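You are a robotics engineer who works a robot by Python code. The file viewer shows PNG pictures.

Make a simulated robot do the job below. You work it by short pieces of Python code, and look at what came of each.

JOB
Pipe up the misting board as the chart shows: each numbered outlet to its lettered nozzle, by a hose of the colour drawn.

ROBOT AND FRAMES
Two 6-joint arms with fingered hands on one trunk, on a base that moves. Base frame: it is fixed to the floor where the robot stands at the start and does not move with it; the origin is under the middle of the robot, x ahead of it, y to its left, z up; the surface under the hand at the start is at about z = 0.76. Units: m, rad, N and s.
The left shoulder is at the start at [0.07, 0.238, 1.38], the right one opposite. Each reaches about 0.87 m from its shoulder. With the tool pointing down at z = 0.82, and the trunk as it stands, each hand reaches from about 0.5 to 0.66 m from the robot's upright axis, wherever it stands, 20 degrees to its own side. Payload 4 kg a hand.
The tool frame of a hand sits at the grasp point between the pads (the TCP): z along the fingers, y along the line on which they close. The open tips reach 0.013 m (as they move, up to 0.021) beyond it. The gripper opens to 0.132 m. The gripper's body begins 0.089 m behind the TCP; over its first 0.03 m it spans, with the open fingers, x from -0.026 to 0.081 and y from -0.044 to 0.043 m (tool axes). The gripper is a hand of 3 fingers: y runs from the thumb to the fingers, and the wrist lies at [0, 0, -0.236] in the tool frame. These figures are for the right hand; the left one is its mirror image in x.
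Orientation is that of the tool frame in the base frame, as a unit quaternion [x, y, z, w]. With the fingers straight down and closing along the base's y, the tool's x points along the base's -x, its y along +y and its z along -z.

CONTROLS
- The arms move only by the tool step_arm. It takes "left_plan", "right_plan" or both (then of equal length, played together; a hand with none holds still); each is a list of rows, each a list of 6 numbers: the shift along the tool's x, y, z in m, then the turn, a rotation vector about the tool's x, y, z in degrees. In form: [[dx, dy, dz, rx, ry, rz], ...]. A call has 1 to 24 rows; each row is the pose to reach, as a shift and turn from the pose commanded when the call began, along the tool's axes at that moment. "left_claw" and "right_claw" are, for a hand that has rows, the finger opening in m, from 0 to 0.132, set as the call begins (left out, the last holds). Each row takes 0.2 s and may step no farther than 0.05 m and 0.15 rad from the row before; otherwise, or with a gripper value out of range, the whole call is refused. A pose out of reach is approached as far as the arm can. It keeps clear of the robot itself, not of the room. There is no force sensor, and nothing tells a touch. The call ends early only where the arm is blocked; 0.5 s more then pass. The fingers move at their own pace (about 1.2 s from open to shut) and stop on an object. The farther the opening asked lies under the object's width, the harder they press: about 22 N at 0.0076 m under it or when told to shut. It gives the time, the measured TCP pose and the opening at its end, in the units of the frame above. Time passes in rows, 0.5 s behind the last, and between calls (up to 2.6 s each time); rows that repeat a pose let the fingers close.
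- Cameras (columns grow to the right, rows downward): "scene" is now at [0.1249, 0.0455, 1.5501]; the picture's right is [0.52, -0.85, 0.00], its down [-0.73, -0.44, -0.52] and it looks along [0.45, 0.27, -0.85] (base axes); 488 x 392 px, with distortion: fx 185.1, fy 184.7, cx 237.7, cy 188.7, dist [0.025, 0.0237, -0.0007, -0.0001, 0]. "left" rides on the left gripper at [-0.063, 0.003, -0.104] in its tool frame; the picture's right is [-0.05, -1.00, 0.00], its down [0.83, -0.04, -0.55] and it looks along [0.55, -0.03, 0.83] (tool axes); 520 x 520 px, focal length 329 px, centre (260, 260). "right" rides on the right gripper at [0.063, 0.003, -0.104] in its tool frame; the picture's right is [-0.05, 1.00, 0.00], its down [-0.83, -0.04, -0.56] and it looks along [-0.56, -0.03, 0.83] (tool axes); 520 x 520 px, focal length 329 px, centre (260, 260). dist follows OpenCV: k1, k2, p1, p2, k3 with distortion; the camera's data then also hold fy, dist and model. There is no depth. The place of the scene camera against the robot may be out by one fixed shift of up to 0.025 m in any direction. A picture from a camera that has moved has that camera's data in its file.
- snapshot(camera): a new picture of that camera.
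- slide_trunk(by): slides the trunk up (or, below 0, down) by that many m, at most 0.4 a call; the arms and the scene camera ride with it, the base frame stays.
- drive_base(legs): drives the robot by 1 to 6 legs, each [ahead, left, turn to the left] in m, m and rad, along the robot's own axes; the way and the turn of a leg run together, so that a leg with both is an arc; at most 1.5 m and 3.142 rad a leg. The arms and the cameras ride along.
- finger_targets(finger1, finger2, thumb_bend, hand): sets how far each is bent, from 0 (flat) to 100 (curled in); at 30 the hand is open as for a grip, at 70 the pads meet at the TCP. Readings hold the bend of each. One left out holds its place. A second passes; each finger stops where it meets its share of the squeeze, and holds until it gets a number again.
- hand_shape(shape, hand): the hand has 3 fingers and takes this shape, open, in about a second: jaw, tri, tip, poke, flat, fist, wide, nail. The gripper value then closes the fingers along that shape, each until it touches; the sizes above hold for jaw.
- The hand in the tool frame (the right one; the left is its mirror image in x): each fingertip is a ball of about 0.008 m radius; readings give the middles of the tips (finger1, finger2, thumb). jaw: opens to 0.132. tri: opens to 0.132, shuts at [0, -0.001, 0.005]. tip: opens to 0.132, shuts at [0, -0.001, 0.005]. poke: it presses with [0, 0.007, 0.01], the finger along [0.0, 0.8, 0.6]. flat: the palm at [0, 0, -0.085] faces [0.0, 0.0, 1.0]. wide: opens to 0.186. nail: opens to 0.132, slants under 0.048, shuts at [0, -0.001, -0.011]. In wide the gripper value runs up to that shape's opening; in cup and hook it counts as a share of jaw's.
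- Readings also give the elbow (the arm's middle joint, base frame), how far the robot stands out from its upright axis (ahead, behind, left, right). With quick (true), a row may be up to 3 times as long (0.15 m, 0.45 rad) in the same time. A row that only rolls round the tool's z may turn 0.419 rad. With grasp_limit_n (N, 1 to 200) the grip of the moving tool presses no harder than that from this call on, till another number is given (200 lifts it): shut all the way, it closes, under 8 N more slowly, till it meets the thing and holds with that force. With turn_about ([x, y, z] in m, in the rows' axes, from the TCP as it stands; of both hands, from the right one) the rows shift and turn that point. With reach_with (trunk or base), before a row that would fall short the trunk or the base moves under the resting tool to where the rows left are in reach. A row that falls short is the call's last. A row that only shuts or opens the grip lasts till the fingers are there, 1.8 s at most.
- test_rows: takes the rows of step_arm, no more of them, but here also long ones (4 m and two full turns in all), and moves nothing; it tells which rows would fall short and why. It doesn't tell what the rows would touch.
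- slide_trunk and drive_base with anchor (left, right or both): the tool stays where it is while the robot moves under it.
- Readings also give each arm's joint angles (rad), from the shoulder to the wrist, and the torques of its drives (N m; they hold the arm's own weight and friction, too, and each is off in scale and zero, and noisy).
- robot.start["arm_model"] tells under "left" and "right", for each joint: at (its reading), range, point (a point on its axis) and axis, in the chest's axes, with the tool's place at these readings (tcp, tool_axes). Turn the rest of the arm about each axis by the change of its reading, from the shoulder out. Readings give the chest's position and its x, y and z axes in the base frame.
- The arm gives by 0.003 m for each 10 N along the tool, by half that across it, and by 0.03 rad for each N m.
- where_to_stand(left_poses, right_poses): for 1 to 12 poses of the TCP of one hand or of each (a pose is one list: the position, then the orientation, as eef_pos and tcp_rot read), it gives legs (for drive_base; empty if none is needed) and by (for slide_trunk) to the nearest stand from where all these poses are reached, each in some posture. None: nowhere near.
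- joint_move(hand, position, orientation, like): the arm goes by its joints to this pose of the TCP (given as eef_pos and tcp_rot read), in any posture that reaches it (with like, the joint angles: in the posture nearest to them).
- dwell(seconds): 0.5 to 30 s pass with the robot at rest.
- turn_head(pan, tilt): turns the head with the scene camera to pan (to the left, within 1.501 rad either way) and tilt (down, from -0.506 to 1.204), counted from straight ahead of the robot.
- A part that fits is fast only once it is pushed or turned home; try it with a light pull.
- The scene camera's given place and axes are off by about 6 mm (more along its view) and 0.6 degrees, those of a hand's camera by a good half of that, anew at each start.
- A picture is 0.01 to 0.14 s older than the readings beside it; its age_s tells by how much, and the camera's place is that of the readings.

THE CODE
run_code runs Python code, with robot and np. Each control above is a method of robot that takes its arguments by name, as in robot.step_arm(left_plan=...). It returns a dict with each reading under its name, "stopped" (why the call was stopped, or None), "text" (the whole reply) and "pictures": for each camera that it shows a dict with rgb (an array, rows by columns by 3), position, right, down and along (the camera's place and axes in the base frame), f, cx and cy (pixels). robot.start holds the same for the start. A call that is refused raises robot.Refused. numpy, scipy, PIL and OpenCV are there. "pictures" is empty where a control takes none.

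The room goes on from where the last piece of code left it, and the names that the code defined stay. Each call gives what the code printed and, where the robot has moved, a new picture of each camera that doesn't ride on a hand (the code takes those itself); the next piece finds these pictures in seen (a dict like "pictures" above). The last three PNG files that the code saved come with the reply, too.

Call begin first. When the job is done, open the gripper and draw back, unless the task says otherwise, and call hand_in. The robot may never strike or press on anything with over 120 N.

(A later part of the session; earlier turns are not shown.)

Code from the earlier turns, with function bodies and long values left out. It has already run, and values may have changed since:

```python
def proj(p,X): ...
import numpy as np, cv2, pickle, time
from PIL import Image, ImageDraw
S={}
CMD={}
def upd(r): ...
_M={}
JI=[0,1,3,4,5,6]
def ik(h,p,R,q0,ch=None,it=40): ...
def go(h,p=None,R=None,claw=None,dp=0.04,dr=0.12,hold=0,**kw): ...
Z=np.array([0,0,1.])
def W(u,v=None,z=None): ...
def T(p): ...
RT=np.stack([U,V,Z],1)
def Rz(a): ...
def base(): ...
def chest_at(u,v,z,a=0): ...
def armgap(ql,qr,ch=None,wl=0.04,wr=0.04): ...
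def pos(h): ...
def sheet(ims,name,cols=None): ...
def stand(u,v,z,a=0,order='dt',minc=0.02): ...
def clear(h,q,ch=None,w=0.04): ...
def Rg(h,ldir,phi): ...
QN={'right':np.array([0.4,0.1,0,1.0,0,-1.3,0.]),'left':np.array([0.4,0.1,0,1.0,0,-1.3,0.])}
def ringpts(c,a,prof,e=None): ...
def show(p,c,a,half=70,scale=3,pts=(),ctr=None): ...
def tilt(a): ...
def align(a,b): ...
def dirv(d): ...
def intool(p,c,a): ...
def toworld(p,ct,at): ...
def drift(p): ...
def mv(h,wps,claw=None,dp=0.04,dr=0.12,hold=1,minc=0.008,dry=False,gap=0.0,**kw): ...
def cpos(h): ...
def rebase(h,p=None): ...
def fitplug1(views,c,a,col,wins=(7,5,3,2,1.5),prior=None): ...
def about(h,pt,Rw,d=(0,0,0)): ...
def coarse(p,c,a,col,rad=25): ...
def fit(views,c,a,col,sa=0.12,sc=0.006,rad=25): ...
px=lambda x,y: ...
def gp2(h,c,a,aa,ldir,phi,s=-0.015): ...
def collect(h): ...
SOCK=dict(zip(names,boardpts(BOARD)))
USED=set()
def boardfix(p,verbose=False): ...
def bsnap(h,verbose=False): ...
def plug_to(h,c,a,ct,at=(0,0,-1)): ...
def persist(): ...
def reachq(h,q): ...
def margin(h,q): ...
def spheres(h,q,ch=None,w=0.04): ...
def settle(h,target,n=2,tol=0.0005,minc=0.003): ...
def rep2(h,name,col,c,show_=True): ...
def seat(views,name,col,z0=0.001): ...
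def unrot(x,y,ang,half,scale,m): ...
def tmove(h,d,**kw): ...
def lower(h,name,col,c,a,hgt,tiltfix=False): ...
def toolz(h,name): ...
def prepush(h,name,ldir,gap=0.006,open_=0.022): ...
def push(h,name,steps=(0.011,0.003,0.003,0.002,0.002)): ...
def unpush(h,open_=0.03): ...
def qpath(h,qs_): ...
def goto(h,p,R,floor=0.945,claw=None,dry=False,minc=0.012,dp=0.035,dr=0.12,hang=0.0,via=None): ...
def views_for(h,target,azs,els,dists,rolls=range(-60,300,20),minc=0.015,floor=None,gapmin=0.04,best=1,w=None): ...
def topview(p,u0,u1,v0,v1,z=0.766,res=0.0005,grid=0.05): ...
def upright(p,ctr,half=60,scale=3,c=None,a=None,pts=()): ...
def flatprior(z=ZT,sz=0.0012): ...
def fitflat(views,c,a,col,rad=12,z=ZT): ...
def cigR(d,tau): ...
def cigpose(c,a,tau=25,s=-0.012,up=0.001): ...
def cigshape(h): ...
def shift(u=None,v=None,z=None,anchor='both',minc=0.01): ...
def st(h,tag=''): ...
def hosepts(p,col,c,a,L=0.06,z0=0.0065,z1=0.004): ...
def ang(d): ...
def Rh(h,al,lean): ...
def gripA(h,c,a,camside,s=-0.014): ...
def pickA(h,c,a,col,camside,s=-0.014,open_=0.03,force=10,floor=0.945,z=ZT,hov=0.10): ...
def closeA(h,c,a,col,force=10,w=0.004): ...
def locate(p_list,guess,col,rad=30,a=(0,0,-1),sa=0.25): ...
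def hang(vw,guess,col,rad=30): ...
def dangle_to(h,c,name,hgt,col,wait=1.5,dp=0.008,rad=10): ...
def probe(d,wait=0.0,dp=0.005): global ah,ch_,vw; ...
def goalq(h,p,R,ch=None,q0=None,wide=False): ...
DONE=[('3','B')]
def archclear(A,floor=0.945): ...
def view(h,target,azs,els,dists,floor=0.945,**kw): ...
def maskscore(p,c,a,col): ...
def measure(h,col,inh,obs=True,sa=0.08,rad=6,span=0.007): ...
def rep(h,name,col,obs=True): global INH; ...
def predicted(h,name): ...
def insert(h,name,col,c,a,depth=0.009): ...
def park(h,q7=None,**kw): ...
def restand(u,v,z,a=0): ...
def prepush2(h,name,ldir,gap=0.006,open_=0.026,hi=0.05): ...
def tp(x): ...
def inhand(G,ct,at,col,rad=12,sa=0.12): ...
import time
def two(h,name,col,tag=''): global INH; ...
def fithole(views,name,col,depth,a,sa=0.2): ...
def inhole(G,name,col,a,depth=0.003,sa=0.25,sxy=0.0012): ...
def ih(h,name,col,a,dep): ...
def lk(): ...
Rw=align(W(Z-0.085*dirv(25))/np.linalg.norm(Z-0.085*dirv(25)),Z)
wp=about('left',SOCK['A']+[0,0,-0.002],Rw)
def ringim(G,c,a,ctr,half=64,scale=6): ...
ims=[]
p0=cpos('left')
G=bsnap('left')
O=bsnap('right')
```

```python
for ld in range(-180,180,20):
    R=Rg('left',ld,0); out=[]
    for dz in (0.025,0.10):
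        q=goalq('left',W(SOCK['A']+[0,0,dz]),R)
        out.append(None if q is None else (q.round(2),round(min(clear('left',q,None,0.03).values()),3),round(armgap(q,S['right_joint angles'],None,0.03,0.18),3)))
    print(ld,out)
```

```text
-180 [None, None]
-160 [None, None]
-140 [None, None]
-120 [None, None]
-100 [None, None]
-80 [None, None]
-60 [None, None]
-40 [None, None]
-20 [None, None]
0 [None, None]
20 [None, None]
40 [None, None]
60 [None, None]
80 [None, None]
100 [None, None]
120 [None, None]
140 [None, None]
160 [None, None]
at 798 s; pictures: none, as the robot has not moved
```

```python
print(_M['left']['rng'].round(2), S['chest position'], base(), JI)
def evalpose(h,p,R,ch,w=0.03):
    best=None
    for q7 in(0,2.2,-2.2):
        q0=np.r_[QN[h][:6],q7]; q,e=ik(h,W(p),R,q0,ch,it=25)
        if e<5e-4 and q[5]<-0.15 and abs(q[4])<2.1 and q[1]<1.3:
            m=margin(h,q)
            if best is None or m>best[1]: best=(q,m)
            if m>0.1: break
    if best is None: return None
    cl=clear(h,best[0],ch,w); return best[0],best[1],min(cl.values()),min(cl,key=cl.get)
t0=time.time()
for name in ('A','2','F'):
  for dz in (0.025,0.09):
    print(name,dz)
    for u in (0.30,0.27,0.24,0.21,0.18,0.15):
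        row=[]
        for z in (1.40,1.43,1.46,1.49,1.52):
            r=evalpose('left',SOCK[name]+[0,0,dz],Rg('left',-30,0),chest_at(u,SOCK[name][1]-0.21,z))
            row.append('      --      ' if r is None else 'm%5.2f c%6.3f'%(r[1],r[2]))
        print(u,' | '.join(row))
print(time.time()-t0)
```

```text
[[-1.15  2.97]
 [-0.4   2.57]
 [ 0.    0.  ]
 [ 0.03  2.51]
 [-2.86  2.86]
 [-2.01  2.01]
 [-3.    3.  ]] [0.2234, 0.321, 1.4142] [0.2981 0.2465 0.011 ] [0, 1, 3, 4, 5, 6]
A 0.025
0.3 m 0.19 c 0.013 | m 0.20 c 0.039 | m 0.20 c 0.043 | m 0.21 c 0.043 | m 0.21 c 0.043
0.27 m 0.20 c 0.024 | m 0.20 c 0.043 | m 0.21 c 0.043 | m 0.21 c 0.043 |       --      
0.24 m 0.20 c 0.040 | m 0.21 c 0.043 | m 0.21 c 0.043 |       --       |       --      
0.21 m 0.21 c 0.043 | m 0.21 c 0.043 |       --       |       --       |       --      
0.18       --       |       --       |       --       |       --       |       --      
0.15       --       |       --       |       --       |       --       |       --      
A 0.09
0.3 m 0.18 c 0.022 | m 0.19 c 0.043 | m 0.19 c 0.043 | m 0.20 c 0.043 | m 0.20 c 0.043
0.27 m 0.19 c 0.032 | m 0.19 c 0.043 | m 0.20 c 0.043 | m 0.20 c 0.043 | m 0.21 c 0.043
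0.24 m 0.20 c 0.043 | m 0.20 c 0.043 | m 0.20 c 0.043 | m 0.21 c 0.043 | m 0.21 c 0.043
0.21 m 0.20 c 0.043 | m 0.21 c 0.043 | m 0.21 c 0.043 | m 0.21 c 0.043 |       --      
0.18 m 0.21 c 0.043 | m 0.21 c 0.043 | m 0.06 c 0.042 |       --       |       --      
0.15 m 0.19 c 0.043 |       --       |       --       |       --       |       --      
2 0.025
0.3 m 0.17 c-0.011 | m 0.18 c 0.006 | m 0.19 c 0.024 | m 0.19 c 0.044 | m 0.20 c 0.064
0.27 m 0.18 c-0.009 | m 0.19 c 0.008 | m 0.19 c 0.027 | m 0.20 c 0.047 | m 0.20 c 0.069
0.24 m 0.19 c-0.005 | m 0.19 c 0.013 | m 0.20 c 0.032 | m 0.20 c 0.054 | m 0.21 c 0.076
0.21 m 0.19 c 0.000 | m 0.20 c 0.019 | m 0.20 c 0.040 | m 0.21 c 0.064 | m 0.21 c 0.088
0.18 m 0.20 c 0.009 | m 0.20 c 0.029 | m 0.21 c 0.052 | m 0.21 c 0.078 |       --      
0.15 m 0.20 c 0.020 | m 0.21 c 0.043 | m 0.21 c 0.072 |       --       |       --      
2 0.09
0.3 m 0.16 c 0.004 | m 0.16 c 0.024 | m 0.17 c 0.044 | m 0.18 c 0.064 | m 0.19 c 0.084
0.27 m 0.17 c 0.007 | m 0.17 c 0.026 | m 0.18 c 0.046 | m 0.19 c 0.066 | m 0.19 c 0.086
0.24 m 0.18 c 0.011 | m 0.18 c 0.031 | m 0.19 c 0.050 | m 0.19 c 0.071 | m 0.20 c 0.092
0.21 m 0.18 c 0.017 | m 0.19 c 0.037 | m 0.19 c 0.057 | m 0.20 c 0.078 | m 0.20 c 0.100
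0.18 m 0.19 c 0.026 | m 0.20 c 0.045 | m 0.20 c 0.066 | m 0.20 c 0.088 | m 0.21 c 0.112
0.15 m 0.20 c 0.037 | m 0.20 c 0.057 | m 0.20 c 0.078 | m 0.21 c 0.102 | m 0.21 c 0.115
F 0.025
0.3 m 0.15 c 0.006 | m 0.16 c 0.015 | m 0.17 c 0.024 | m 0.18 c 0.031 | m 0.19 c 0.037
0.27 m 0.16 c 0.005 | m 0.17 c 0.014 | m 0.18 c 0.024 | m 0.18 c 0.030 | m 0.19 c 0.037
0.24 m 0.17 c 0.005 | m 0.17 c 0.014 | m 0.18 c 0.023 | m 0.19 c 0.030 | m 0.20 c 0.037
0.21 m 0.17 c 0.006 | m 0.18 c 0.015 | m 0.19 c 0.024 | m 0.19 c 0.031 | m 0.20 c 0.038
0.18 m 0.18 c 0.007 | m 0.19 c 0.016 | m 0.19 c 0.025 | m 0.20 c 0.032 | m 0.20 c 0.040
0.15 m 0.19 c 0.009 | m 0.19 c 0.019 | m 0.20 c 0.027 | m 0.20 c 0.035 | m 0.21 c 0.043
F 0.09
0.3 m 0.11 c 0.045 | m 0.13 c 0.053 | m 0.14 c 0.053 | m 0.16 c 0.053 | m 0.17 c 0.053
0.27 m 0.13 c 0.044 | m 0.14 c 0.053 | m 0.15 c 0.053 | m 0.17 c 0.053 | m 0.17 c 0.053
0.24 m 0.14 c 0.044 | m 0.15 c 0.053 | m 0.16 c 0.053 | m 0.17 c 0.053 | m 0.18 c 0.053
0.21 m 0.16 c 0.044 | m 0.16 c 0.053 | m 0.17 c 0.053 | m 0.18 c 0.053 | m 0.19 c 0.053
0.18 m 0.17 c 0.046 | m 0.17 c 0.053 | m 0.18 c 0.053 | m 0.19 c 0.053 | m 0.19 c 0.053
0.15 m 0.18 c 0.048 | m 0.18 c 0.053 | m 0.19 c 0.053 | m 0.19 c 0.053 | m 0.20 c 0.053
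1.7515959739685059
at 798 s; pictures: none, as the robot has not moved
```

```python
mv('left',[(cpos('left')+dirv(115)*0.03+[0,0,0.06],None)],dp=0.02)
print(park('right',dry=True)); park('right')
stand(0.272,0.195,1.48,0,order='td'); rebase('left'); rebase('right'); print(base(),S['chest position'],pos('left'),pos('right'))
for ld in range(-180,180,20):
    R=Rg('left',ld,0); out=[]
    for dz in (0.025,0.16):
        q=goalq('left',W(SOCK['A']+[0,0,dz]),R)
        out.append(None if q is None else (q.round(2),round(min(clear('left',q,None,0.03).values()),3)))
    print(ld,out)
```

```text
left err 0.0000 margin 0.09 clear 0.052 table armgap 0.155 q [ 0.02  0.42  0.    1.12  1.8  -1.27  2.91]
Traceback (most recent call last):
  File "code166", line 1, in <module>
    mv('left',[(cpos('left')+dirv(115)*0.03+[0,0,0.06],None)],dp=0.02)
    ~~^^^^^^^^^^^^^^^^^^^^^^^^^^^^^^^^^^^^^^^^^^^^^^^^^^^^^^^^^^^^^^^^
Stop: plan refused
at 798 s; pictures: none, as the robot has not moved
```

```python
R=CMD['left'][1]
for d in (-20,20):
    if mv('left',[(cpos('left')+dirv(115)*0.03+[0,0,0.06],R@Rz(d))],dp=0.02,dry=True): mv('left',[(cpos('left')+dirv(115)*0.03+[0,0,0.06],R@Rz(d))],dp=0.02); break
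park('right')
stand(0.272,0.195,1.48,0,order='td'); rebase('left'); rebase('right'); print(base(),S['chest position'],pos('left'),pos('right'))
for ld in range(-180,180,20):
    R=Rg('left',ld,0); out=[]
    for dz in (0.025,0.16):
        q=goalq('left',W(SOCK['A']+[0,0,dz]),R)
        out.append(None if q is None else (q.round(2),round(min(clear('left',q,None,0.03).values()),3)))
    print(ld,out)
```

```text
left err 0.0762 margin 0.00 clear 0.053 table armgap 0.156 q [ 0.02  0.42  0.    1.12  1.8  -1.27  3.  ]
left err 0.0000 margin 0.35 clear 0.052 table armgap 0.155 q [ 0.02  0.42  0.    1.12  1.8  -1.27  2.56]
[0.2705 0.1989 0.01  ] [0.2088, 0.2592, 1.4819] [0.736  0.4256 0.9737] [ 0.7378 -0.0522  1.1067]
-180 [(array([ 0.5 , -0.04,  0.  ,  0.67, -0.04, -1.17,  1.6 ]), np.float64(0.001)), (array([ 0.36, -0.06,  0.  ,  1.32, -0.05, -1.69,  1.58]), np.float64(0.001))]
-160 [(array([ 0.5 , -0.04,  0.  ,  0.67, -0.04, -1.17,  1.94]), np.float64(0.005)), (array([ 0.36, -0.06,  0.  ,  1.32, -0.05, -1.69,  1.93]), np.float64(0.005))]
-140 [(array([ 0.5 , -0.04,  0.  ,  0.67, -0.04, -1.17,  2.29]), np.float64(0.016)), (array([ 0.36, -0.06,  0.  ,  1.32, -0.05, -1.69,  2.27]), np.float64(0.016))]
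-120 [(array([ 0.5 , -0.04,  0.  ,  0.67, -0.04, -1.17,  2.64]), np.float64(0.033)), (array([ 0.36, -0.06,  0.  ,  1.32, -0.05, -1.69,  2.62]), np.float64(0.033))]
-100 [None, None]
-80 [None, None]
-60 [(array([ 0.5 , -0.04,  0.  ,  0.67, -0.04, -1.17, -2.59]), np.float64(0.037)), (array([ 0.36, -0.06,  0.  ,  1.32, -0.05, -1.69, -2.61]), np.float64(0.037))]
-40 [(array([ 0.5 , -0.04,  0.  ,  0.67, -0.04, -1.17, -2.24]), np.float64(0.043)), (array([ 0.36, -0.06,  0.  ,  1.32, -0.05, -1.69, -2.26]), np.float64(0.043))]
-20 [(array([ 0.5 , -0.04,  0.  ,  0.67, -0.04, -1.17, -1.9 ]), np.float64(0.043)), (array([ 0.36, -0.06,  0.  ,  1.32, -0.05, -1.69, -1.91]), np.float64(0.043))]
0 [(array([ 0.5 , -0.04,  0.  ,  0.67, -0.04, -1.17, -1.55]), np.float64(0.043)), (array([ 0.36, -0.06,  0.  ,  1.32, -0.05, -1.69, -1.57]), np.float64(0.043))]
20 [(array([ 0.5 , -0.04,  0.  ,  0.67, -0.04, -1.17, -1.2 ]), np.float64(0.043)), (array([ 0.36, -0.06,  0.  ,  1.32, -0.05, -1.69, -1.22]), np.float64(0.043))]
40 [(array([ 0.5 , -0.04,  0.  ,  0.67, -0.04, -1.17, -0.85]), np.float64(0.038)), (array([ 0.36, -0.06,  0.  ,  1.32, -0.05, -1.69, -0.87]), np.float64(0.038))]
60 [(array([ 0.5 , -0.04,  0.  ,  0.67, -0.04, -1.17, -0.5 ]), np.float64(0.031)), (array([ 0.36, -0.06,  0.  ,  1.32, -0.05, -1.69, -0.52]), np.float64(0.031))]
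80 [(array([ 0.5 , -0.04,  0.  ,  0.67, -0.04, -1.17, -0.15]), np.float64(0.03)), (array([ 0.36, -0.06,  0.  ,  1.32, -0.05, -1.69, -0.17]), np.float64(0.03))]
100 [(array([ 0.5 , -0.04,  0.  ,  0.67, -0.04, -1.17,  0.2 ]), np.float64(0.03)), (array([ 0.36, -0.06,  0.  ,  1.32, -0.05, -1.69,  0.18]), np.float64(0.03))]
120 [(array([ 0.5 , -0.04,  0.  ,  0.67, -0.04, -1.17,  0.55]), np.float64(0.031)), (array([ 0.36, -0.06,  0.  ,  1.32, -0.05, -1.69,  0.53]), np.float64(0.031))]
140 [(array([ 0.5 , -0.04,  0.  ,  0.67, -0.04, -1.17,  0.9 ]), np.float64(0.016)), (array([ 0.36, -0.06,  0.  ,  1.32, -0.05, -1.69,  0.88]), np.float64(0.016))]
160 [(array([ 0.5 , -0.04,  0.  ,  0.67, -0.04, -1.17,  1.25]), np.float64(0.005)), (array([ 0.36, -0.06,  0.  ,  1.32, -0.05, -1.69,  1.23]), np.float64(0.005))]
at 806 s; pictures: scene
```

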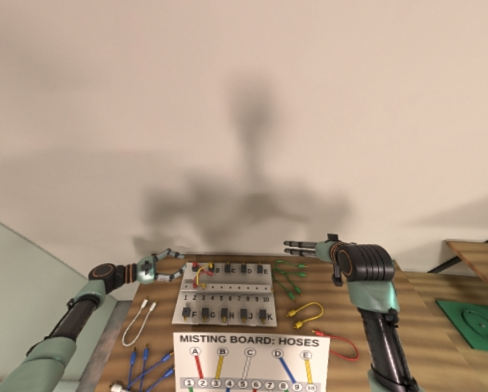

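```python
R=Rg('left',-120,0); goto('left',SOCK['A']+[0,0,0.16],R,claw=0.026)
mv('left',[(SOCK['A']+[0,0,0.09],R)],dp=0.015,hold=2); G=bsnap('left',True)
cs,n=seat([G],'A','red',0.0065); print(cs-SOCK['A'],n)
prepush2('left','A',-120,hi=0.03); G2=bsnap('left',True)
sheet([Image.fromarray(G['rgb']),show(G,SOCK['A']+[0,0,0.0065],-Z,65,4),show(G2,SOCK['A']+[0,0,0.0065],-Z,65,4)],'a.png')
```

```text
left holes ['5', '6', '8', '9', '10', 'C', 'D', 'H', 'J'] fix mm [ 0.5 -0.8  0.6 -0.   0.4  0. ] res 0.13999999999999999
[ 0.0006 -0.      0.0064] [37]
tips [ 6.  4.  6.  4. -7.  3.]
left holes ['4', '5', '6', '7', 'C', 'J'] fix mm [-0.1  0.2  0.7  0.5  0.5 -0.7] res 0.24
at 816 s; pictures: scene, a.png
```

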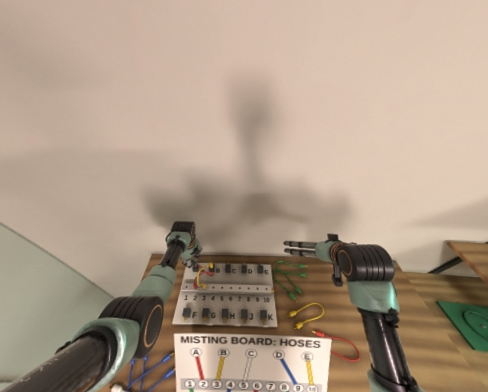

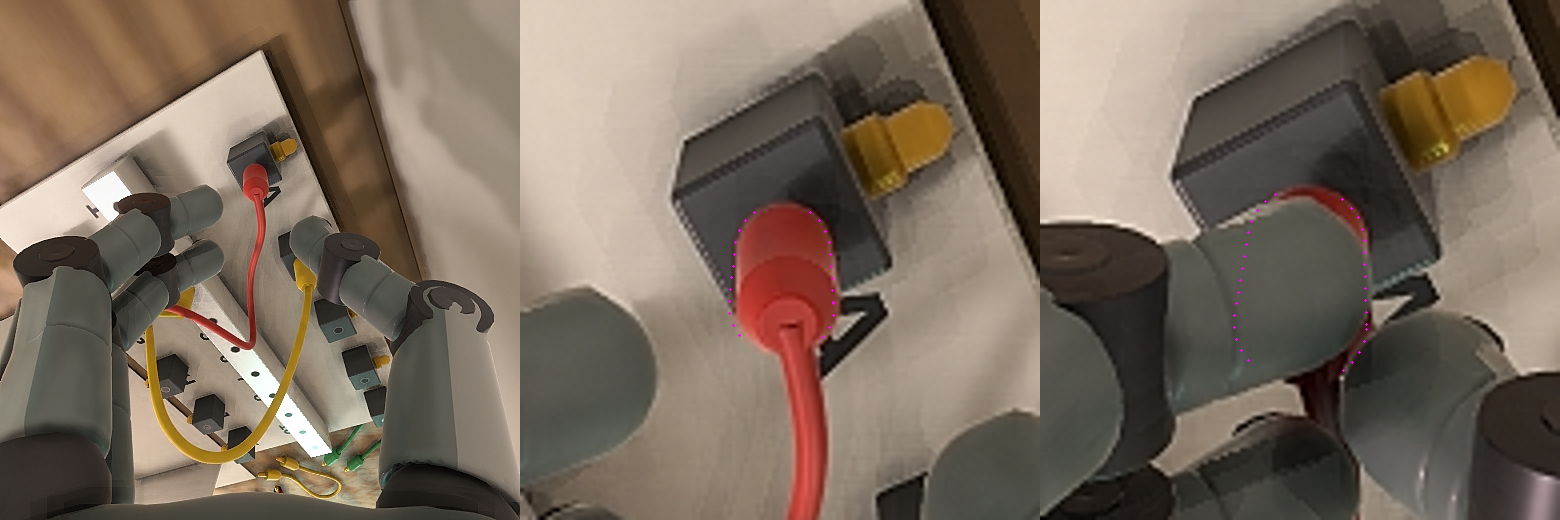

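```python
G=push('left','A',steps=(0.010,0.003,0.003,0.002)); unpush('left')
mv('left',[(cpos('left')+[0,0,0.03],None)],dp=0.01,hold=2); G2=bsnap('left',True)
cs,n=seat([G2],'A','red',0.001); print(cs-SOCK['A'],n)
sheet([Image.fromarray(G['rgb']),show(G2,SOCK['A'],-Z,65,4)],'a.png')
```

```text
tool [ 4.5 -1.4 39.1] defl [1.3 1.2 3.3] tq 11.82 4.28 [ 5.  5.  6.  4. -7.  3.]
tool [ 4.  -2.4 37. ] defl [0.7 0.2 4.2] tq 10.42 3.41 [ 5.  4.  5.  4. -8.  3.]
tool [ 4.9 -2.4 36. ] defl [1.6 0.1 6.2] tq 9.38 2.65 [ 5.  4.  5.  4. -8.  3.]
tool [ 6.3 -3.3 34.6] defl [ 3.  -0.7  6.8] tq 8.14 1.97 [ 8.  3.  8.  4. -6.  3.]
left holes ['4', '6', '8', '9', 'C', 'D', 'H', 'J'] fix mm [-0.6  0.2  0.7  0.4  0.2 -0.3] res 0.26
[-0.0005  0.0003  0.0035] [40]
at 825 s; pictures: scene, a.png
```

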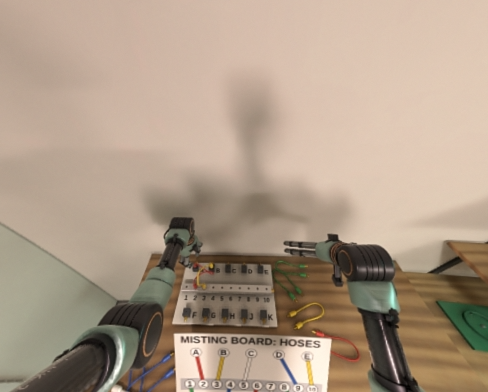

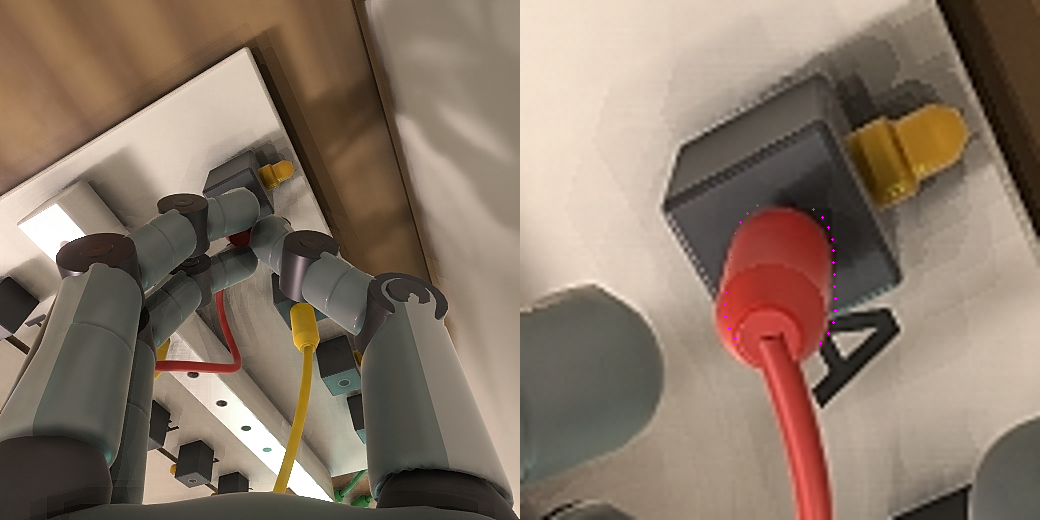

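```python
def push(h,name,steps=(0.010,0.003,0.003,0.002,0.002),lim=10.5,home=30.8,lat=0.6):
    t0,d0,G=toolz(h,name); t=t0; tq0=S[h+'_joint torques'][0]
    for dz in steps:
        e=(t0-t)/1000*lat; e[2]=-dz
        mv(h,[(cpos(h)+e,None)],dp=0.002,hold=2,minc=0.003); t,d,G=toolz(h,name)
        print('tool',t.round(1),'defl',(d-d0).round(1),'tq',tq0,S[h+'_joint torques'][0],S[h+'_joint torques'][3],(np.array(S[h+'_fingertips'])[:,1:]*1000).round().ravel())
        if t[2]<home-2.5 or (d-d0)[2]>lim: break
    return G
R=Rg('left',-120,0); tcp=SOCK['A']+[0,0,0.0035+0.028+0.007]-T(R@np.array([0,0.003,0.0047]))
mv('left',[(tcp+[0,0,0.002],R)],dp=0.01,hold=2,minc=0.003); settle('left',tcp); upd(robot.finger_targets(finger1=71,finger2=71,thumb_bend=71,hand='left')); upd(robot.dwell(seconds=0.5))
G=push('left','A',steps=(0.008,0.003,0.003,0.002,0.002)); unpush('left')
mv('left',[(cpos('left')+[0,0,0.03],None)],dp=0.01,hold=2); G2=bsnap('left',True)
cs,n=seat([G2],'A','red',0.001); print(cs-SOCK['A'],n)
sheet([Image.fromarray(G['rgb']),show(G2,SOCK['A'],-Z,65,4)],'a.png')
```

```text
tool [ 3.5 -1.2 36.8] defl [0.6 0.2 1.8] tq 13.03 11.74 4.68 [ 6.  3.  6.  3. -8.  3.]
tool [ 4.5 -2.4 36.1] defl [ 1.9 -0.9  4.1] tq 13.03 9.75 3.23 [ 6.  4.  7.  4. -7.  4.]
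tool [ 4.  -1.6 33.9] defl [ 2.3 -0.7  4.8] tq 13.03 9.15 3.17 [ 6.  5.  7.  4. -7.  4.]
tool [ 3.5 -1.9 31.5] defl [ 2.4 -1.1  4.5] tq 13.03 8.77 2.97 [ 6.  5.  5.  4. -7.  4.]
tool [ 3.2 -1.9 31.2] defl [ 2.5 -1.4  6.2] tq 13.03 7.41 1.66 [ 6.  5.  5.  4. -7.  4.]
left holes ['4', '5', '7', '9', 'C', 'D', 'H', 'J', 'K'] fix mm [-0.7 -0.2 -0.4  1.1 -0.2  0.5] res 0.2
[-0.0005  0.0001 -0.0006] [41]
at 837 s; pictures: scene, a.png
```

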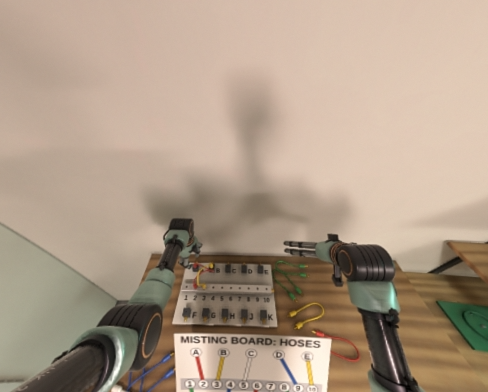

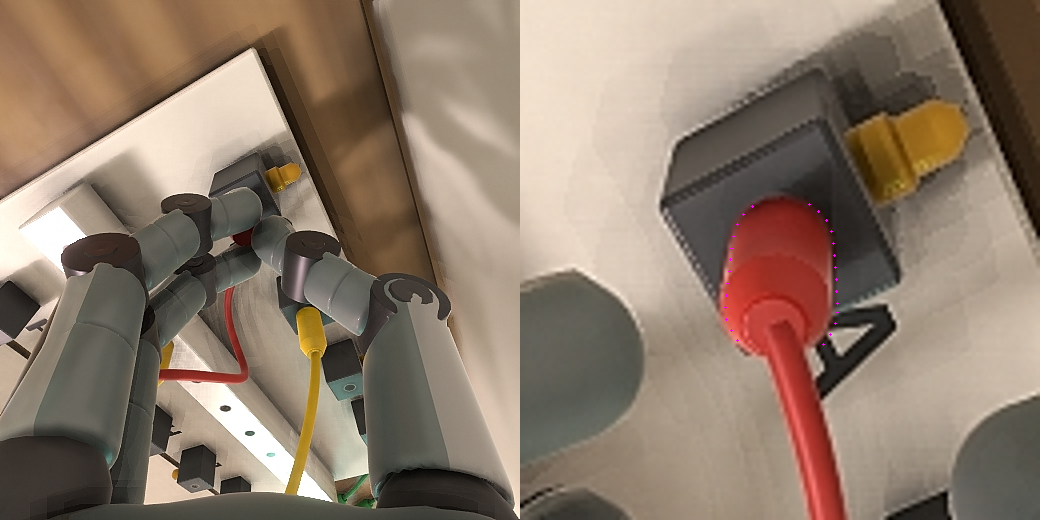

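```python
USED.add('A'); DONE.append(('2','A')); persist()
mv('left',[(SOCK['A']+[0,0,0.17],None)],dp=0.025)
stand(0.24,0.30,1.48,0); rebase('left'); rebase('right')
R=Rg('left',-160,0)
goto('left',np.array([0.63,0.575,0.93]),R,claw=0.04); go('left',hold=2); G=bsnap('left',True); print(S['left_joint angles'])
sheet([Image.fromarray(G['rgb']).resize((780,780)),topview(G,0.36,0.72,0.40,0.68,z=0.767,res=0.00046)],'a.png')
```

```text
left holes ['1', 'F', 'G'] fix mm [-1.8 -0.3  1.3  0.1 -0.8 -0.1] res 0.06
[-0.08, 0.105, 0.0, 1.772, 0.105, -1.684, 1.929]
at 843 s; pictures: scene, a.png
```

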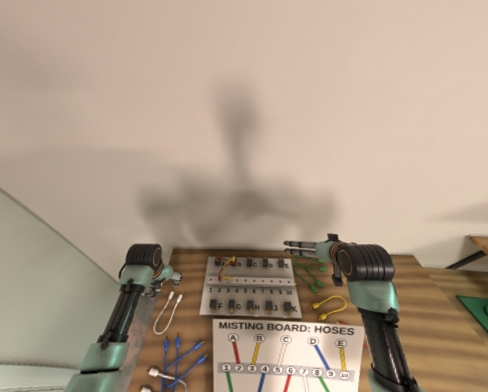

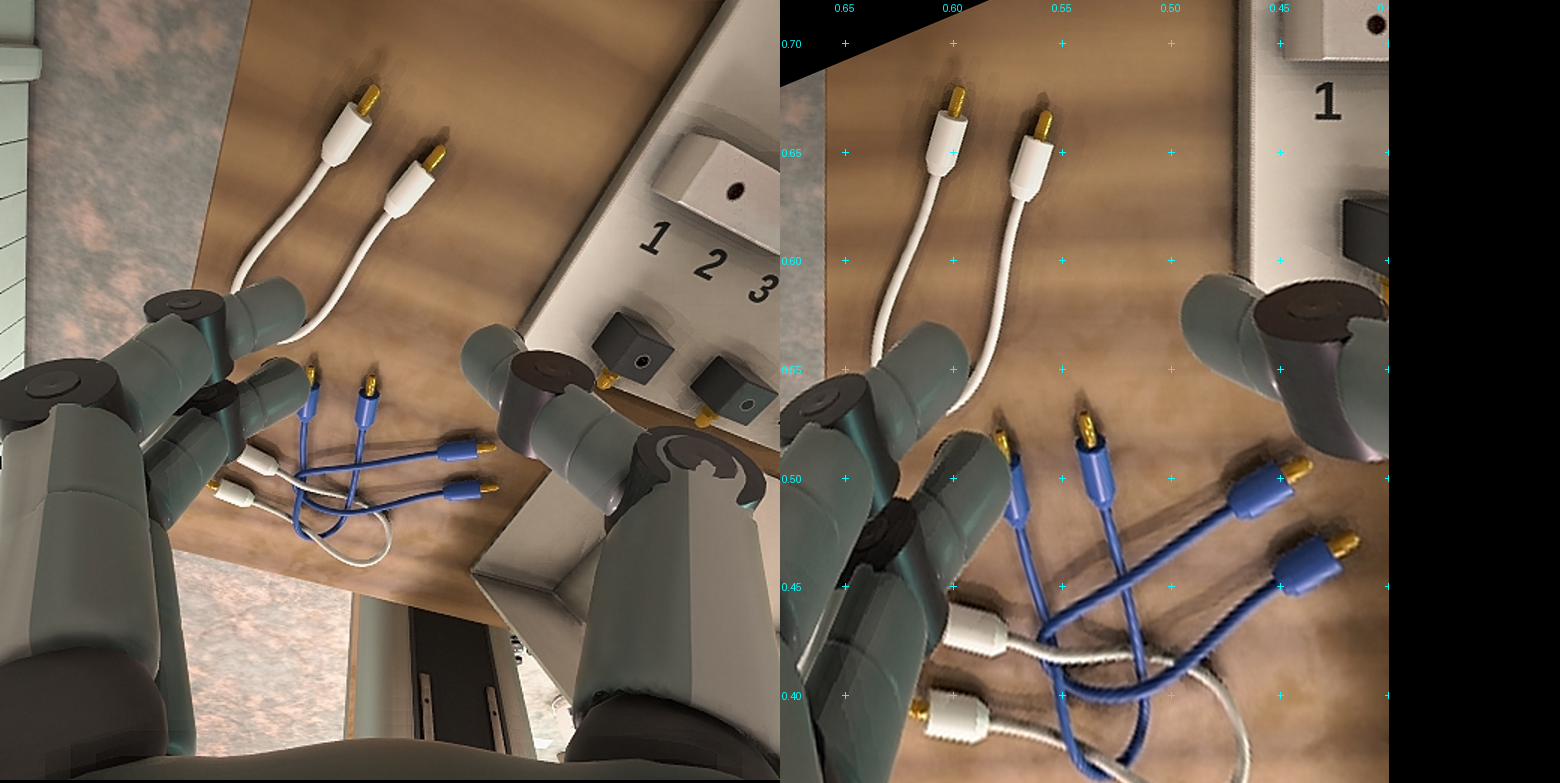

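```python
cw,aw,info=fitflat([G],[0.655,0.560,0.767],dirv(-10),'white',rad=8,z=0.767); print(cw,ang(aw),info)
cw2,aw2,info=fitflat([G],[0.667,0.599,0.767],dirv(-10),'white',rad=8,z=0.767); print(cw2,ang(aw2),info)
print([k for k in S if 'left' in k])
go('left',claw=0.03,hold=1); print(np.array(S['left_fingertips']).round(4).tolist(),{k:S[k] for k in S if 'bend' in k})
def ft(h,f1=None,f2=None,th=None,wait=0.5):
    kw={k:float(v) for k,v in(('finger1',f1),('finger2',f2),('thumb_bend',th)) if v is not None}
    r=upd(robot.finger_targets(hand=h,**kw))
    if wait: upd(robot.dwell(seconds=wait))
    return (np.array(S[h+'_fingertips'])*1000).round(1)
for b in (40,50,58,62,65,68,72,80):
    print(b,ft('left',b,b if b<70 else 55,b if b<70 else 55).tolist())
sheet([show(G,cw,aw,50,4),show(G,cw2,aw2,50,4)],'a.png')
```

```text
[0.6559 0.5612 0.7673] -17.553250503792864 {'n': [63], 'med': 0.21, 'score': 57.4, 'sh': array([-0. ,  0.1,  0. ])}
[0.6668 0.6008 0.7668] -15.336729986925668 {'n': [68], 'med': 0.16, 'score': 56.5, 'sh': array([ 0.1, -0.1, -0. ])}
['left_eef_pos', 'left_tcp_rot', 'left_width', 'left_shape', 'left_bend', 'left_fingertips', 'left_joint angles', 'left_joint torques', 'left_elbow', 'trunk travel left (down, up)', "left joints allow a turn about the tool's z of", 'left hand out of reach, approached as far as the arm can']
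[[-0.0121, 0.0208, 0.0055], [0.0122, 0.0218, 0.0051], [0.0001, -0.0249, 0.0038]] {'left_bend': [61.0, 61.0, 60.0], 'right_bend': [2.0, 2.0, 0.0]}
40 [[-12.2, 56.9, 4.5], [12.2, 57.3, 5.8], [-0.1, -58.9, 3.9]]
50 [[-11.9, 42.4, 5.5], [11.8, 40.3, 4.8], [0.0, -42.4, 4.1]]
58 [[-12.2, 30.0, 5.6], [12.4, 29.9, 5.5], [0.1, -31.5, 4.2]]
62 [[-12.1, 20.3, 5.1], [12.3, 21.0, 4.7], [0.8, -22.6, 3.2]]
65 [[-11.6, 15.6, 5.0], [12.6, 16.5, 4.7], [0.4, -17.9, 3.7]]
68 [[-11.7, 11.6, 5.3], [12.3, 12.2, 5.3], [0.4, -13.4, 4.8]]
72 [[-12.3, 5.2, 3.4], [11.5, 32.0, 4.7], [-0.1, -34.3, 3.3]]
80 [[-11.3, -7.5, -7.5], [11.5, 32.0, 4.7], [-0.1, -34.3, 3.3]]
at 857 s; pictures: scene, a.png
```

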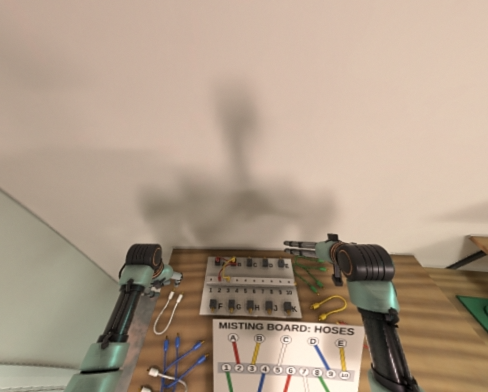

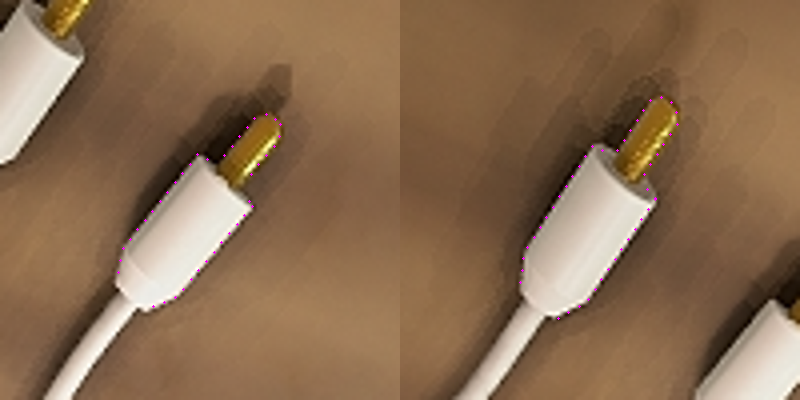

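```python
src='''
PA=np.radians(25.5)
def pf(h):
    s=-1 if h=='left' else 1
    m=np.array([s*np.cos(PA),np.sin(PA),0]); return m,np.array([-s*0.006,0.0,0.0043])
def Rp(h,a,beta):
    """pinch orientation: a = plug axis (table frame), beta = lean of the tool toward it (0: square to the plug)"""
    a=np.array(a,float)/np.linalg.norm(a); up=Z-a*a[2]; up/=np.linalg.norm(up); b=np.radians(beta)
    z=-up*np.cos(b)+a*np.sin(b); m=a*np.cos(b)+up*np.sin(b); mt,_=pf(h); zt=np.array([0,0,1.])
    return RT@np.stack([m,z,np.cross(m,z)],1)@np.stack([mt,zt,np.cross(mt,zt)],1).T
def Ri(h,d,lean):
    """pinch orientation with the camera side (m) toward table direction d, wrist leaning that way by lean"""
    return Rp(h,dirv(d),-lean)
def ptcp(h,x,R): return np.array(x)-T(R@pf(h)[1])
def pcen(h,G):
    t,R=G['tool']; return T(t+R@pf(h)[1])
def ft(h,f1=None,f2=None,th=None,wait=0.5):
    kw={k:float(v) for k,v in(('finger1',f1),('finger2',f2),('thumb_bend',th)) if v is not None}
    r=upd(robot.finger_targets(hand=h,**kw))
    if wait: upd(robot.dwell(seconds=wait))
    return (np.array(S[h+'_fingertips'])*1000).round(1)
'''
open('lib27.py','w').write(src); exec(src)
print(ft('left',50,61,64))
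R=Rp('left',aw,40); g=cw-0.013*aw; g[2]=0.7605+0.0085
for dz in (0.08,0.0):
    q=goalq('left',W(ptcp('left',g+[0,0,dz],R)),R); print(q, None if q is None else clear('left',q,None,0.04))
print(S['trunk travel left (down, up)'])
```

```text
[[-12.4  40.6   4.7]
 [ 11.9  22.5   5.7]
 [ -0.1 -18.8   4.4]]
[-0.3885  0.1945  0.      1.5873  0.572  -0.5622  0.5581] {'chart': np.float64(0.15567407754555895), 'wall': np.float64(0.20101437226017815), 'table': np.float64(0.14442746305139867), 'board': np.float64(0.13821951668570362), 'shelf': np.float64(1.1062483388128117)}
[-0.2371  0.1425  0.      1.1756  0.8887 -0.3732  0.1434] {'chart': np.float64(0.1595381775331868), 'wall': np.float64(0.2010143033426206), 'table': np.float64(0.06442867301834868), 'board': np.float64(0.08461496863446409), 'shelf': np.float64(1.1062488020548518)}
[-0.927, 0.013]
at 858 s; pictures: scene
```

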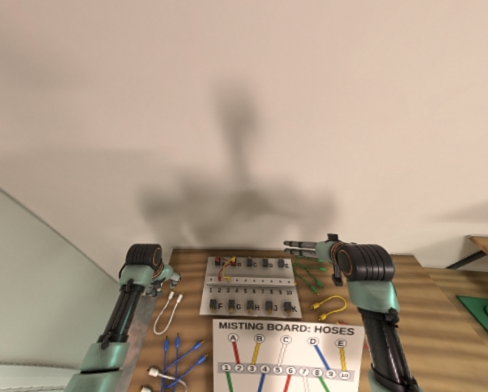

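```python
goto('left',ptcp('left',g+[0,0,0.06],R),R); mv('left',[(ptcp('left',g+[0,0,0.035],R),R)],dp=0.015,hold=2); G=bsnap('left',True)
cw,aw,info=fitflat([G],cw,aw,'white',rad=8,z=0.767); print(cw,ang(aw),info); i1=show(G,cw,aw,70,3)
R=Rp('left',aw,40); g=cw-0.013*aw; g[2]=0.7605+0.009
mv('left',[(ptcp('left',g+[0,0,0.016],R),R)],dp=0.01,hold=2); settle('left',ptcp('left',g+[0,0,0.016],R),n=1)
mv('left',[(cpos('left')+[0,0,-0.016],None)],dp=0.005,hold=2); G=bsnap('left')
print((pcen('left',G)-g)*1000,drift(G)*1000,S['left_fingertips'])
sheet([i1,show(G,cw,aw,70,3,pts=[g]),Image.fromarray(G['rgb'])],'a.png')
```

```text
[0.6553 0.5604 0.7678] -17.837853777078646 {'n': [88], 'med': 0.19, 'score': 68.8, 'sh': array([-0.,  0., -0.])}
[0.1705 0.2357 2.4558] [ 2.6619 -0.7385  2.9894] [[-0.0124, 0.0406, 0.0047], [0.0119, 0.0225, 0.0057], [-0.0001, -0.0188, 0.0044]]
at 866 s; pictures: scene, a.png
```

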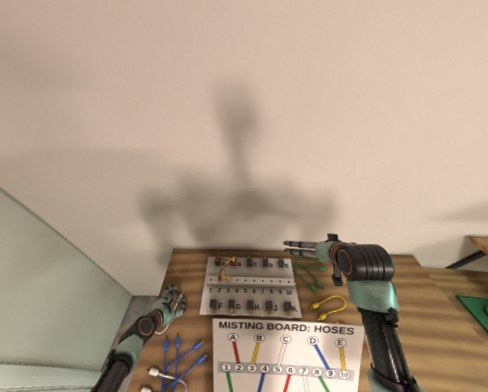

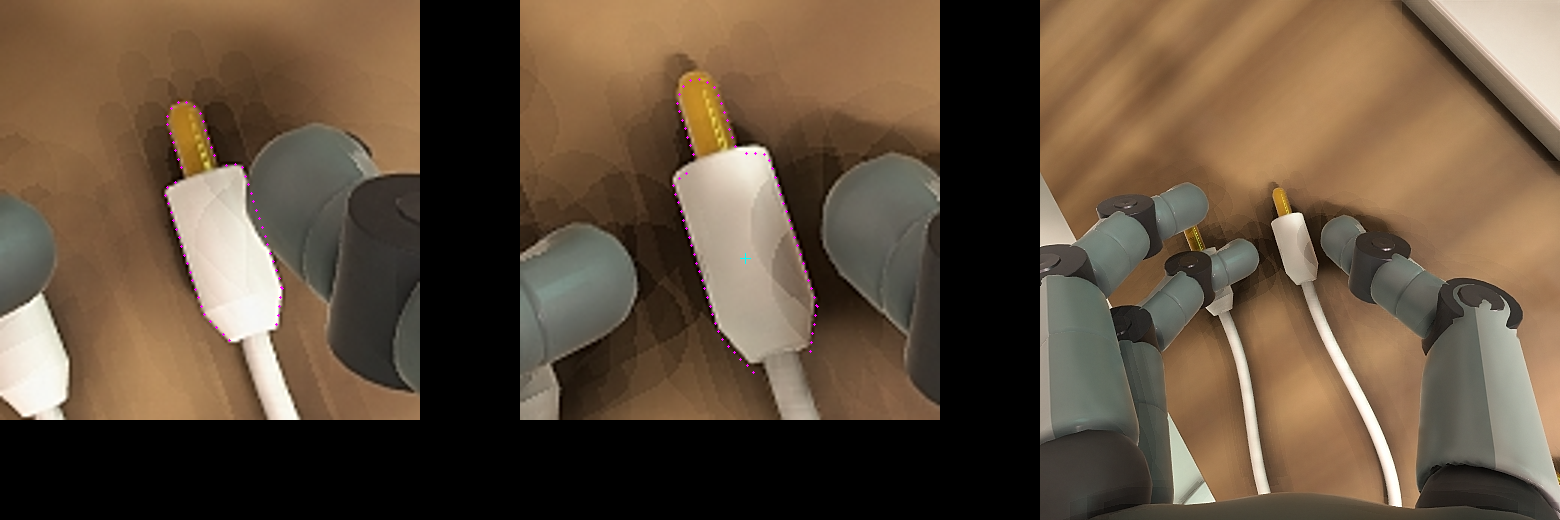

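```python
go('left',hold=0,grasp_limit_n=8)
print(ft('left',None,65,66))
for k in range(2):
    mv('left',[(cpos('left')+[0,0,-0.0015],None)],dp=0.005,hold=2); G=bsnap('left'); print(((pcen('left',G)-g)*1000).round(1),(drift(G)*1000).round(1),S['left_joint torques'])
i1=show(G,cw,aw,70,3,pts=[g])
print(ft('left',None,74,74,wait=1.0),S['left_bend']); G=bsnap('left')
sheet([i1,show(G,cw,aw,70,3,pts=[g])],'a.png')
```

```text
[[-12.4  40.6   4.7]
 [ 12.2  17.1   5.1]
 [  0.6 -16.3   4.3]]
[-1.5  0.   0.7] [ 1.  -1.   2.7] [0.81, 1.26, -0.18, 2.94, 0.02, -0.34, -0.18]
[-1.3  0.1  0.7] [ 1.1 -0.8  4.2] [0.95, 1.62, -0.42, 1.75, -0.03, -0.1, -0.28]
[[-12.4  40.6   4.7]
 [ 12.   10.7   4.5]
 [ -0.3 -11.7   4.5]] [50.0, 69.0, 68.0]
at 873 s; pictures: scene, a.png
```

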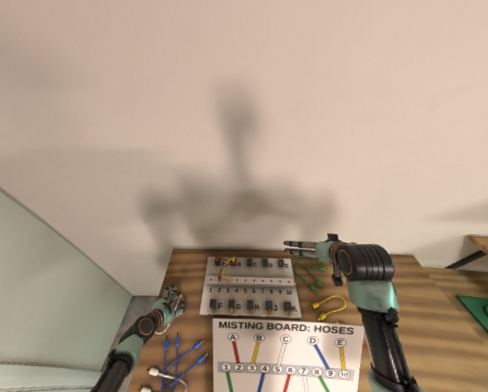

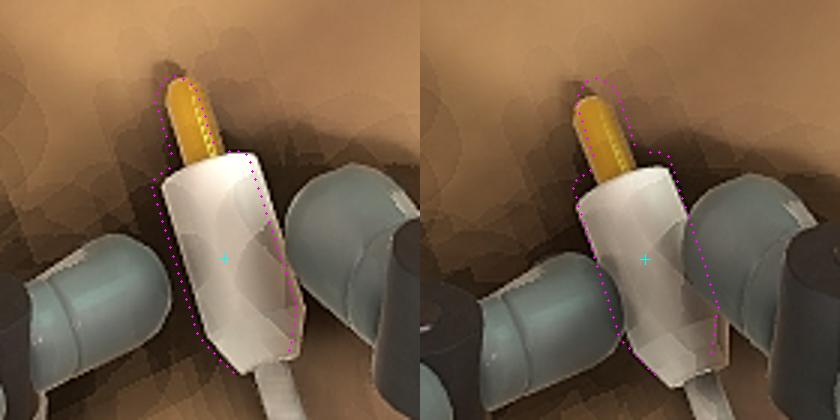

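```python
src='''
def pinchfit(h,G,col,beta,s=-0.013,sb=0.3,rad=8,yaw=0.0,se=0.0015):
    """own camera; the plug's axis passes through the pinch centre"""
    t,R=G['tool']; tp=G['tips']; pc=(tp[1]+tp[2])/2; pc=np.array([pf(h)[1][0],pc[1],pf(h)[1][2]]); mt=pf(h)[0]; zt=np.array([0,0,1.]); nt=np.cross(mt,zt); b=np.radians(beta)
    at=mt*np.cos(b)+zt*np.sin(b)+yaw*nt; at/=np.linalg.norm(at); c,a=toworld(G,pc-s*at,at); X=T(t+R@pc); n=T(R@nt); a0=a.copy(); k=np.cross(n,a0)
    if rad: c,_=coarse(G,c,a,col,rad)
    def pr(cc,aa):
        d=X-cc; e=d-aa*(d@aa); kk=np.cross(n,aa)
        return np.array([e@kk/se,e@n/0.001,(d@aa-s)/0.004,(aa-a0)@n/0.08,(aa-a0)@k/sb])*0.7
    c,a,info=fitplug1([G],c,a,col,(6,4,3,2,2),pr); ct,at=intool(G,c,a); d=X-c
    info.update(beta=round(float(np.degrees(np.arctan2(at[2],at@mt))),1),yaw=round(float(at@nt),3),s=round(float(d@a),4),e=round(float((d-a*(d@a))@np.cross(n,a)),4)); info.pop('sh')
    return c,a,info
'''
open('lib27.py','a').write(src); exec(src)
ims=[]
c,a,info=pinchfit('left',G,'white',40); print(info); 
for dz in (0.04,0.06):
    mv('left',[(cpos('left')+[0,0,dz],None)],dp=0.008,hold=2); G=bsnap('left'); c,a,info=pinchfit('left',G,'white',info['beta']); print(info,tilt(a),S['left_fingertips']); ims+=[show(G,c,a,87,3),Image.fromarray(G['rgb'])]
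sheet(ims,'a.png',2)
```

```text
{'n': [74], 'med': 0.21, 'score': 64.9, 'beta': 38.4, 'yaw': 0.065, 's': -0.0134, 'e': -0.0035}
{'n': [35], 'med': 0.81, 'score': 15.9, 'beta': 56.4, 'yaw': -0.072, 's': -0.0159, 'e': -0.0065} (np.float64(74.4), np.float64(-22.0)) [[-0.0124, 0.0406, 0.0047], [0.0121, 0.0079, 0.003], [0.0004, -0.0145, 0.004]]
{'n': [0], 'med': 0.0, 'score': 1.0, 'beta': 56.1, 'yaw': 0.0, 's': -0.013, 'e': 0.0} (np.float64(74.5), np.float64(-18.0)) [[-0.0124, 0.0406, 0.0047], [0.0121, 0.0079, 0.003], [0.0004, -0.0145, 0.004]]
at 877 s; pictures: scene, a.png
```

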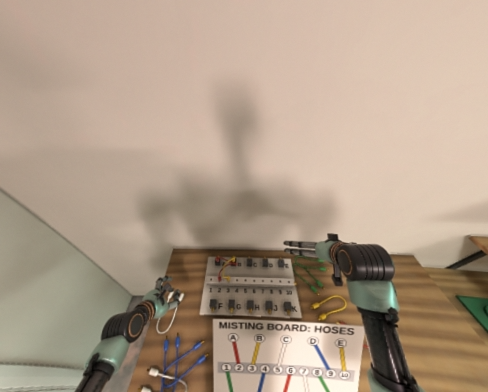

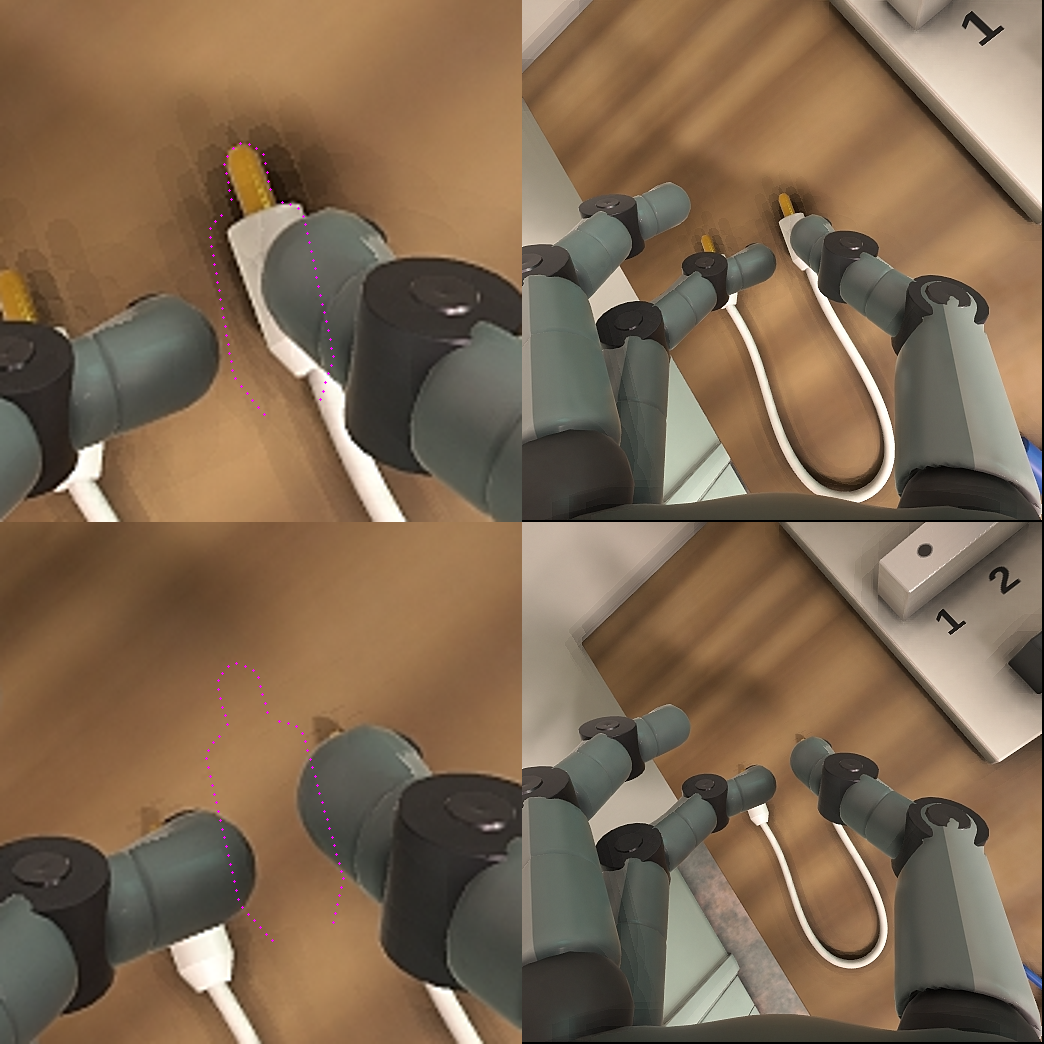

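```python
print(ft('left',50,61,64))
mv('left',[(ptcp('left',g+[0,0,0.035],R),R)],dp=0.015,hold=2); G=bsnap('left',True)
cw,aw,info=fitflat([G],cw,aw,'white',rad=10,z=0.767); print(cw,ang(aw),info)
R=Rp('left',aw,40); g=cw-0.013*aw; g[2]=0.7605+0.009
mv('left',[(ptcp('left',g+[0,0,0.016],R),R)],dp=0.01,hold=2); settle('left',ptcp('left',g+[0,0,0.016],R),n=1)
mv('left',[(cpos('left')+[0,0,-0.014],None)],dp=0.005,hold=2); print(ft('left',None,66,67))
def stt(tag=''):
    G=bsnap('left'); print(tag,((pcen('left',G)-g)*1000).round(1),(drift(G)*1000).round(1),S['left_joint torques'][3],(np.array(S['left_fingertips'])[1:]*1000).round(1).ravel()); return G
for k in range(4):
    G=stt()
    if (pcen('left',G)-g)[2]<0.0003: break
    mv('left',[(cpos('left')+[0,0,-0.001],None)],dp=0.005,hold=2)
G=stt(); ims=[show(G,cw,aw,60,3,pts=[g])]
sheet(ims,'a.png')
```

```text
[[-12.4  40.6   4.7]
 [ 12.3  21.2   5.7]
 [ -0.2 -18.6   4. ]]
[0.66   0.5542 0.7678] -15.899110149620292 {'n': [71], 'med': 0.21, 'score': 60.1, 'sh': array([-0.1, -0. ,  0. ])}
[[-12.4  40.6   4.7]
 [ 10.7  15.6   4.6]
 [  0.3 -14.5   3.7]]
 [-1.1 -0.5  1.6] [ 1.3 -1.4  1.3] 5.25 [ 10.7  15.6   4.6   0.3 -14.5   3.7]
 [-0.8  0.3  1.5] [ 1.6 -0.6  2.2] 4.48 [ 10.7  15.6   4.6   0.3 -14.5   3.7]
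 [-0.9  0.2  1.5] [ 1.5 -0.7  3.2] 3.37 [ 10.7  15.6   4.6   0.3 -14.5   3.7]
 [-1.1  0.5  2.6] [ 1.3 -0.4  5.4] 2.4 [ 10.7  15.6   4.6   0.3 -14.5   3.7]
 [-0.9 -0.8  0.2] [ 1.5 -1.7  3.9] 2.1 [ 10.7  15.6   4.6   0.2 -12.7   3.7]
at 890 s; pictures: scene, a.png
```

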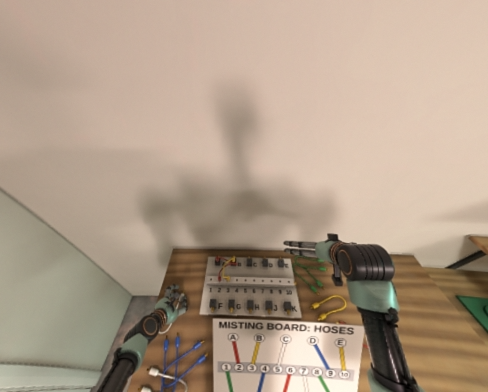

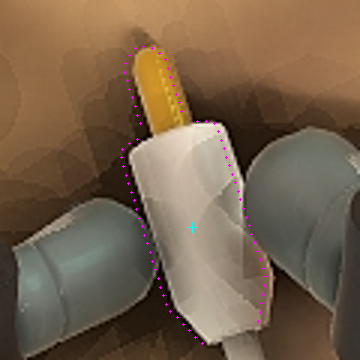

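```python
mv('left',[(cpos('left')+[0,0,0.004],None)],dp=0.005,hold=1); print(ft('left',50,61,63))
R=Rp('left',aw,20)
mv('left',[(cpos('left')+[0,0,0.02],None),(ptcp('left',g+[0,0,0.035],R),R)],dp=0.015,hold=2); G=bsnap('left',True)
cw,aw,info=fitflat([G],cw,aw,'white',rad=10,z=0.767); print(cw,ang(aw),info)
R=Rp('left',aw,20); g=cw-0.013*aw; g[2]=0.7605+0.008
mv('left',[(ptcp('left',g+[0,0,0.016],R),R)],dp=0.01,hold=2); settle('left',ptcp('left',g+[0,0,0.016],R),n=1)
mv('left',[(cpos('left')+[0,0,-0.013],None)],dp=0.005,hold=2); print(ft('left',None,65,66))
for k in range(5):
    G=stt()
    if (pcen('left',G)-g)[2]<0.0003: break
    mv('left',[(cpos('left')+[0,0,-0.001],None)],dp=0.005,hold=2)
G=stt(); ims=[show(G,cw,aw,60,3,pts=[g])]
sheet(ims,'a.png')
```

```text
[[-12.4  40.6   4.7]
 [ 11.4  23.4   4.7]
 [  0.2 -20.2   5.3]]
[0.6593 0.5526 0.768 ] -14.962276424169561 {'n': [91], 'med': 0.16, 'score': 78.4, 'sh': array([ 0. ,  0.1, -0. ])}
[[-12.4  40.6   4.7]
 [ 12.5  16.2   4.8]
 [ -0.5 -15.5   3.6]]
 [0.5 0.6 3.2] [1.6 0.3 1.3] 5.8 [ 12.5  16.2   4.8  -0.5 -15.5   3.6]
 [0.2 0.4 2.7] [1.4 0.2 1.8] 5.41 [ 12.5  16.2   4.8  -0.5 -15.5   3.6]
 [0.3 0.6 2.7] [1.4 0.3 2.8] 4.99 [ 12.5  16.2   4.8  -0.1 -15.6   3.5]
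 [0.3 0.7 2.8] [1.5 0.4 3.9] 4.36 [ 12.5  16.2   4.8  -0.1 -15.6   3.5]
 [0.4 0.6 2.8] [1.6 0.4 5. ] 3.71 [ 12.5  16.2   4.8  -0.1 -15.6   3.5]
 [ 0.5 -0.2  1.4] [ 1.7 -0.4  4.5] 2.43 [ 12.5  16.2   4.8  -0.1 -15.6   3.5]
at 903 s; pictures: scene, a.png
```

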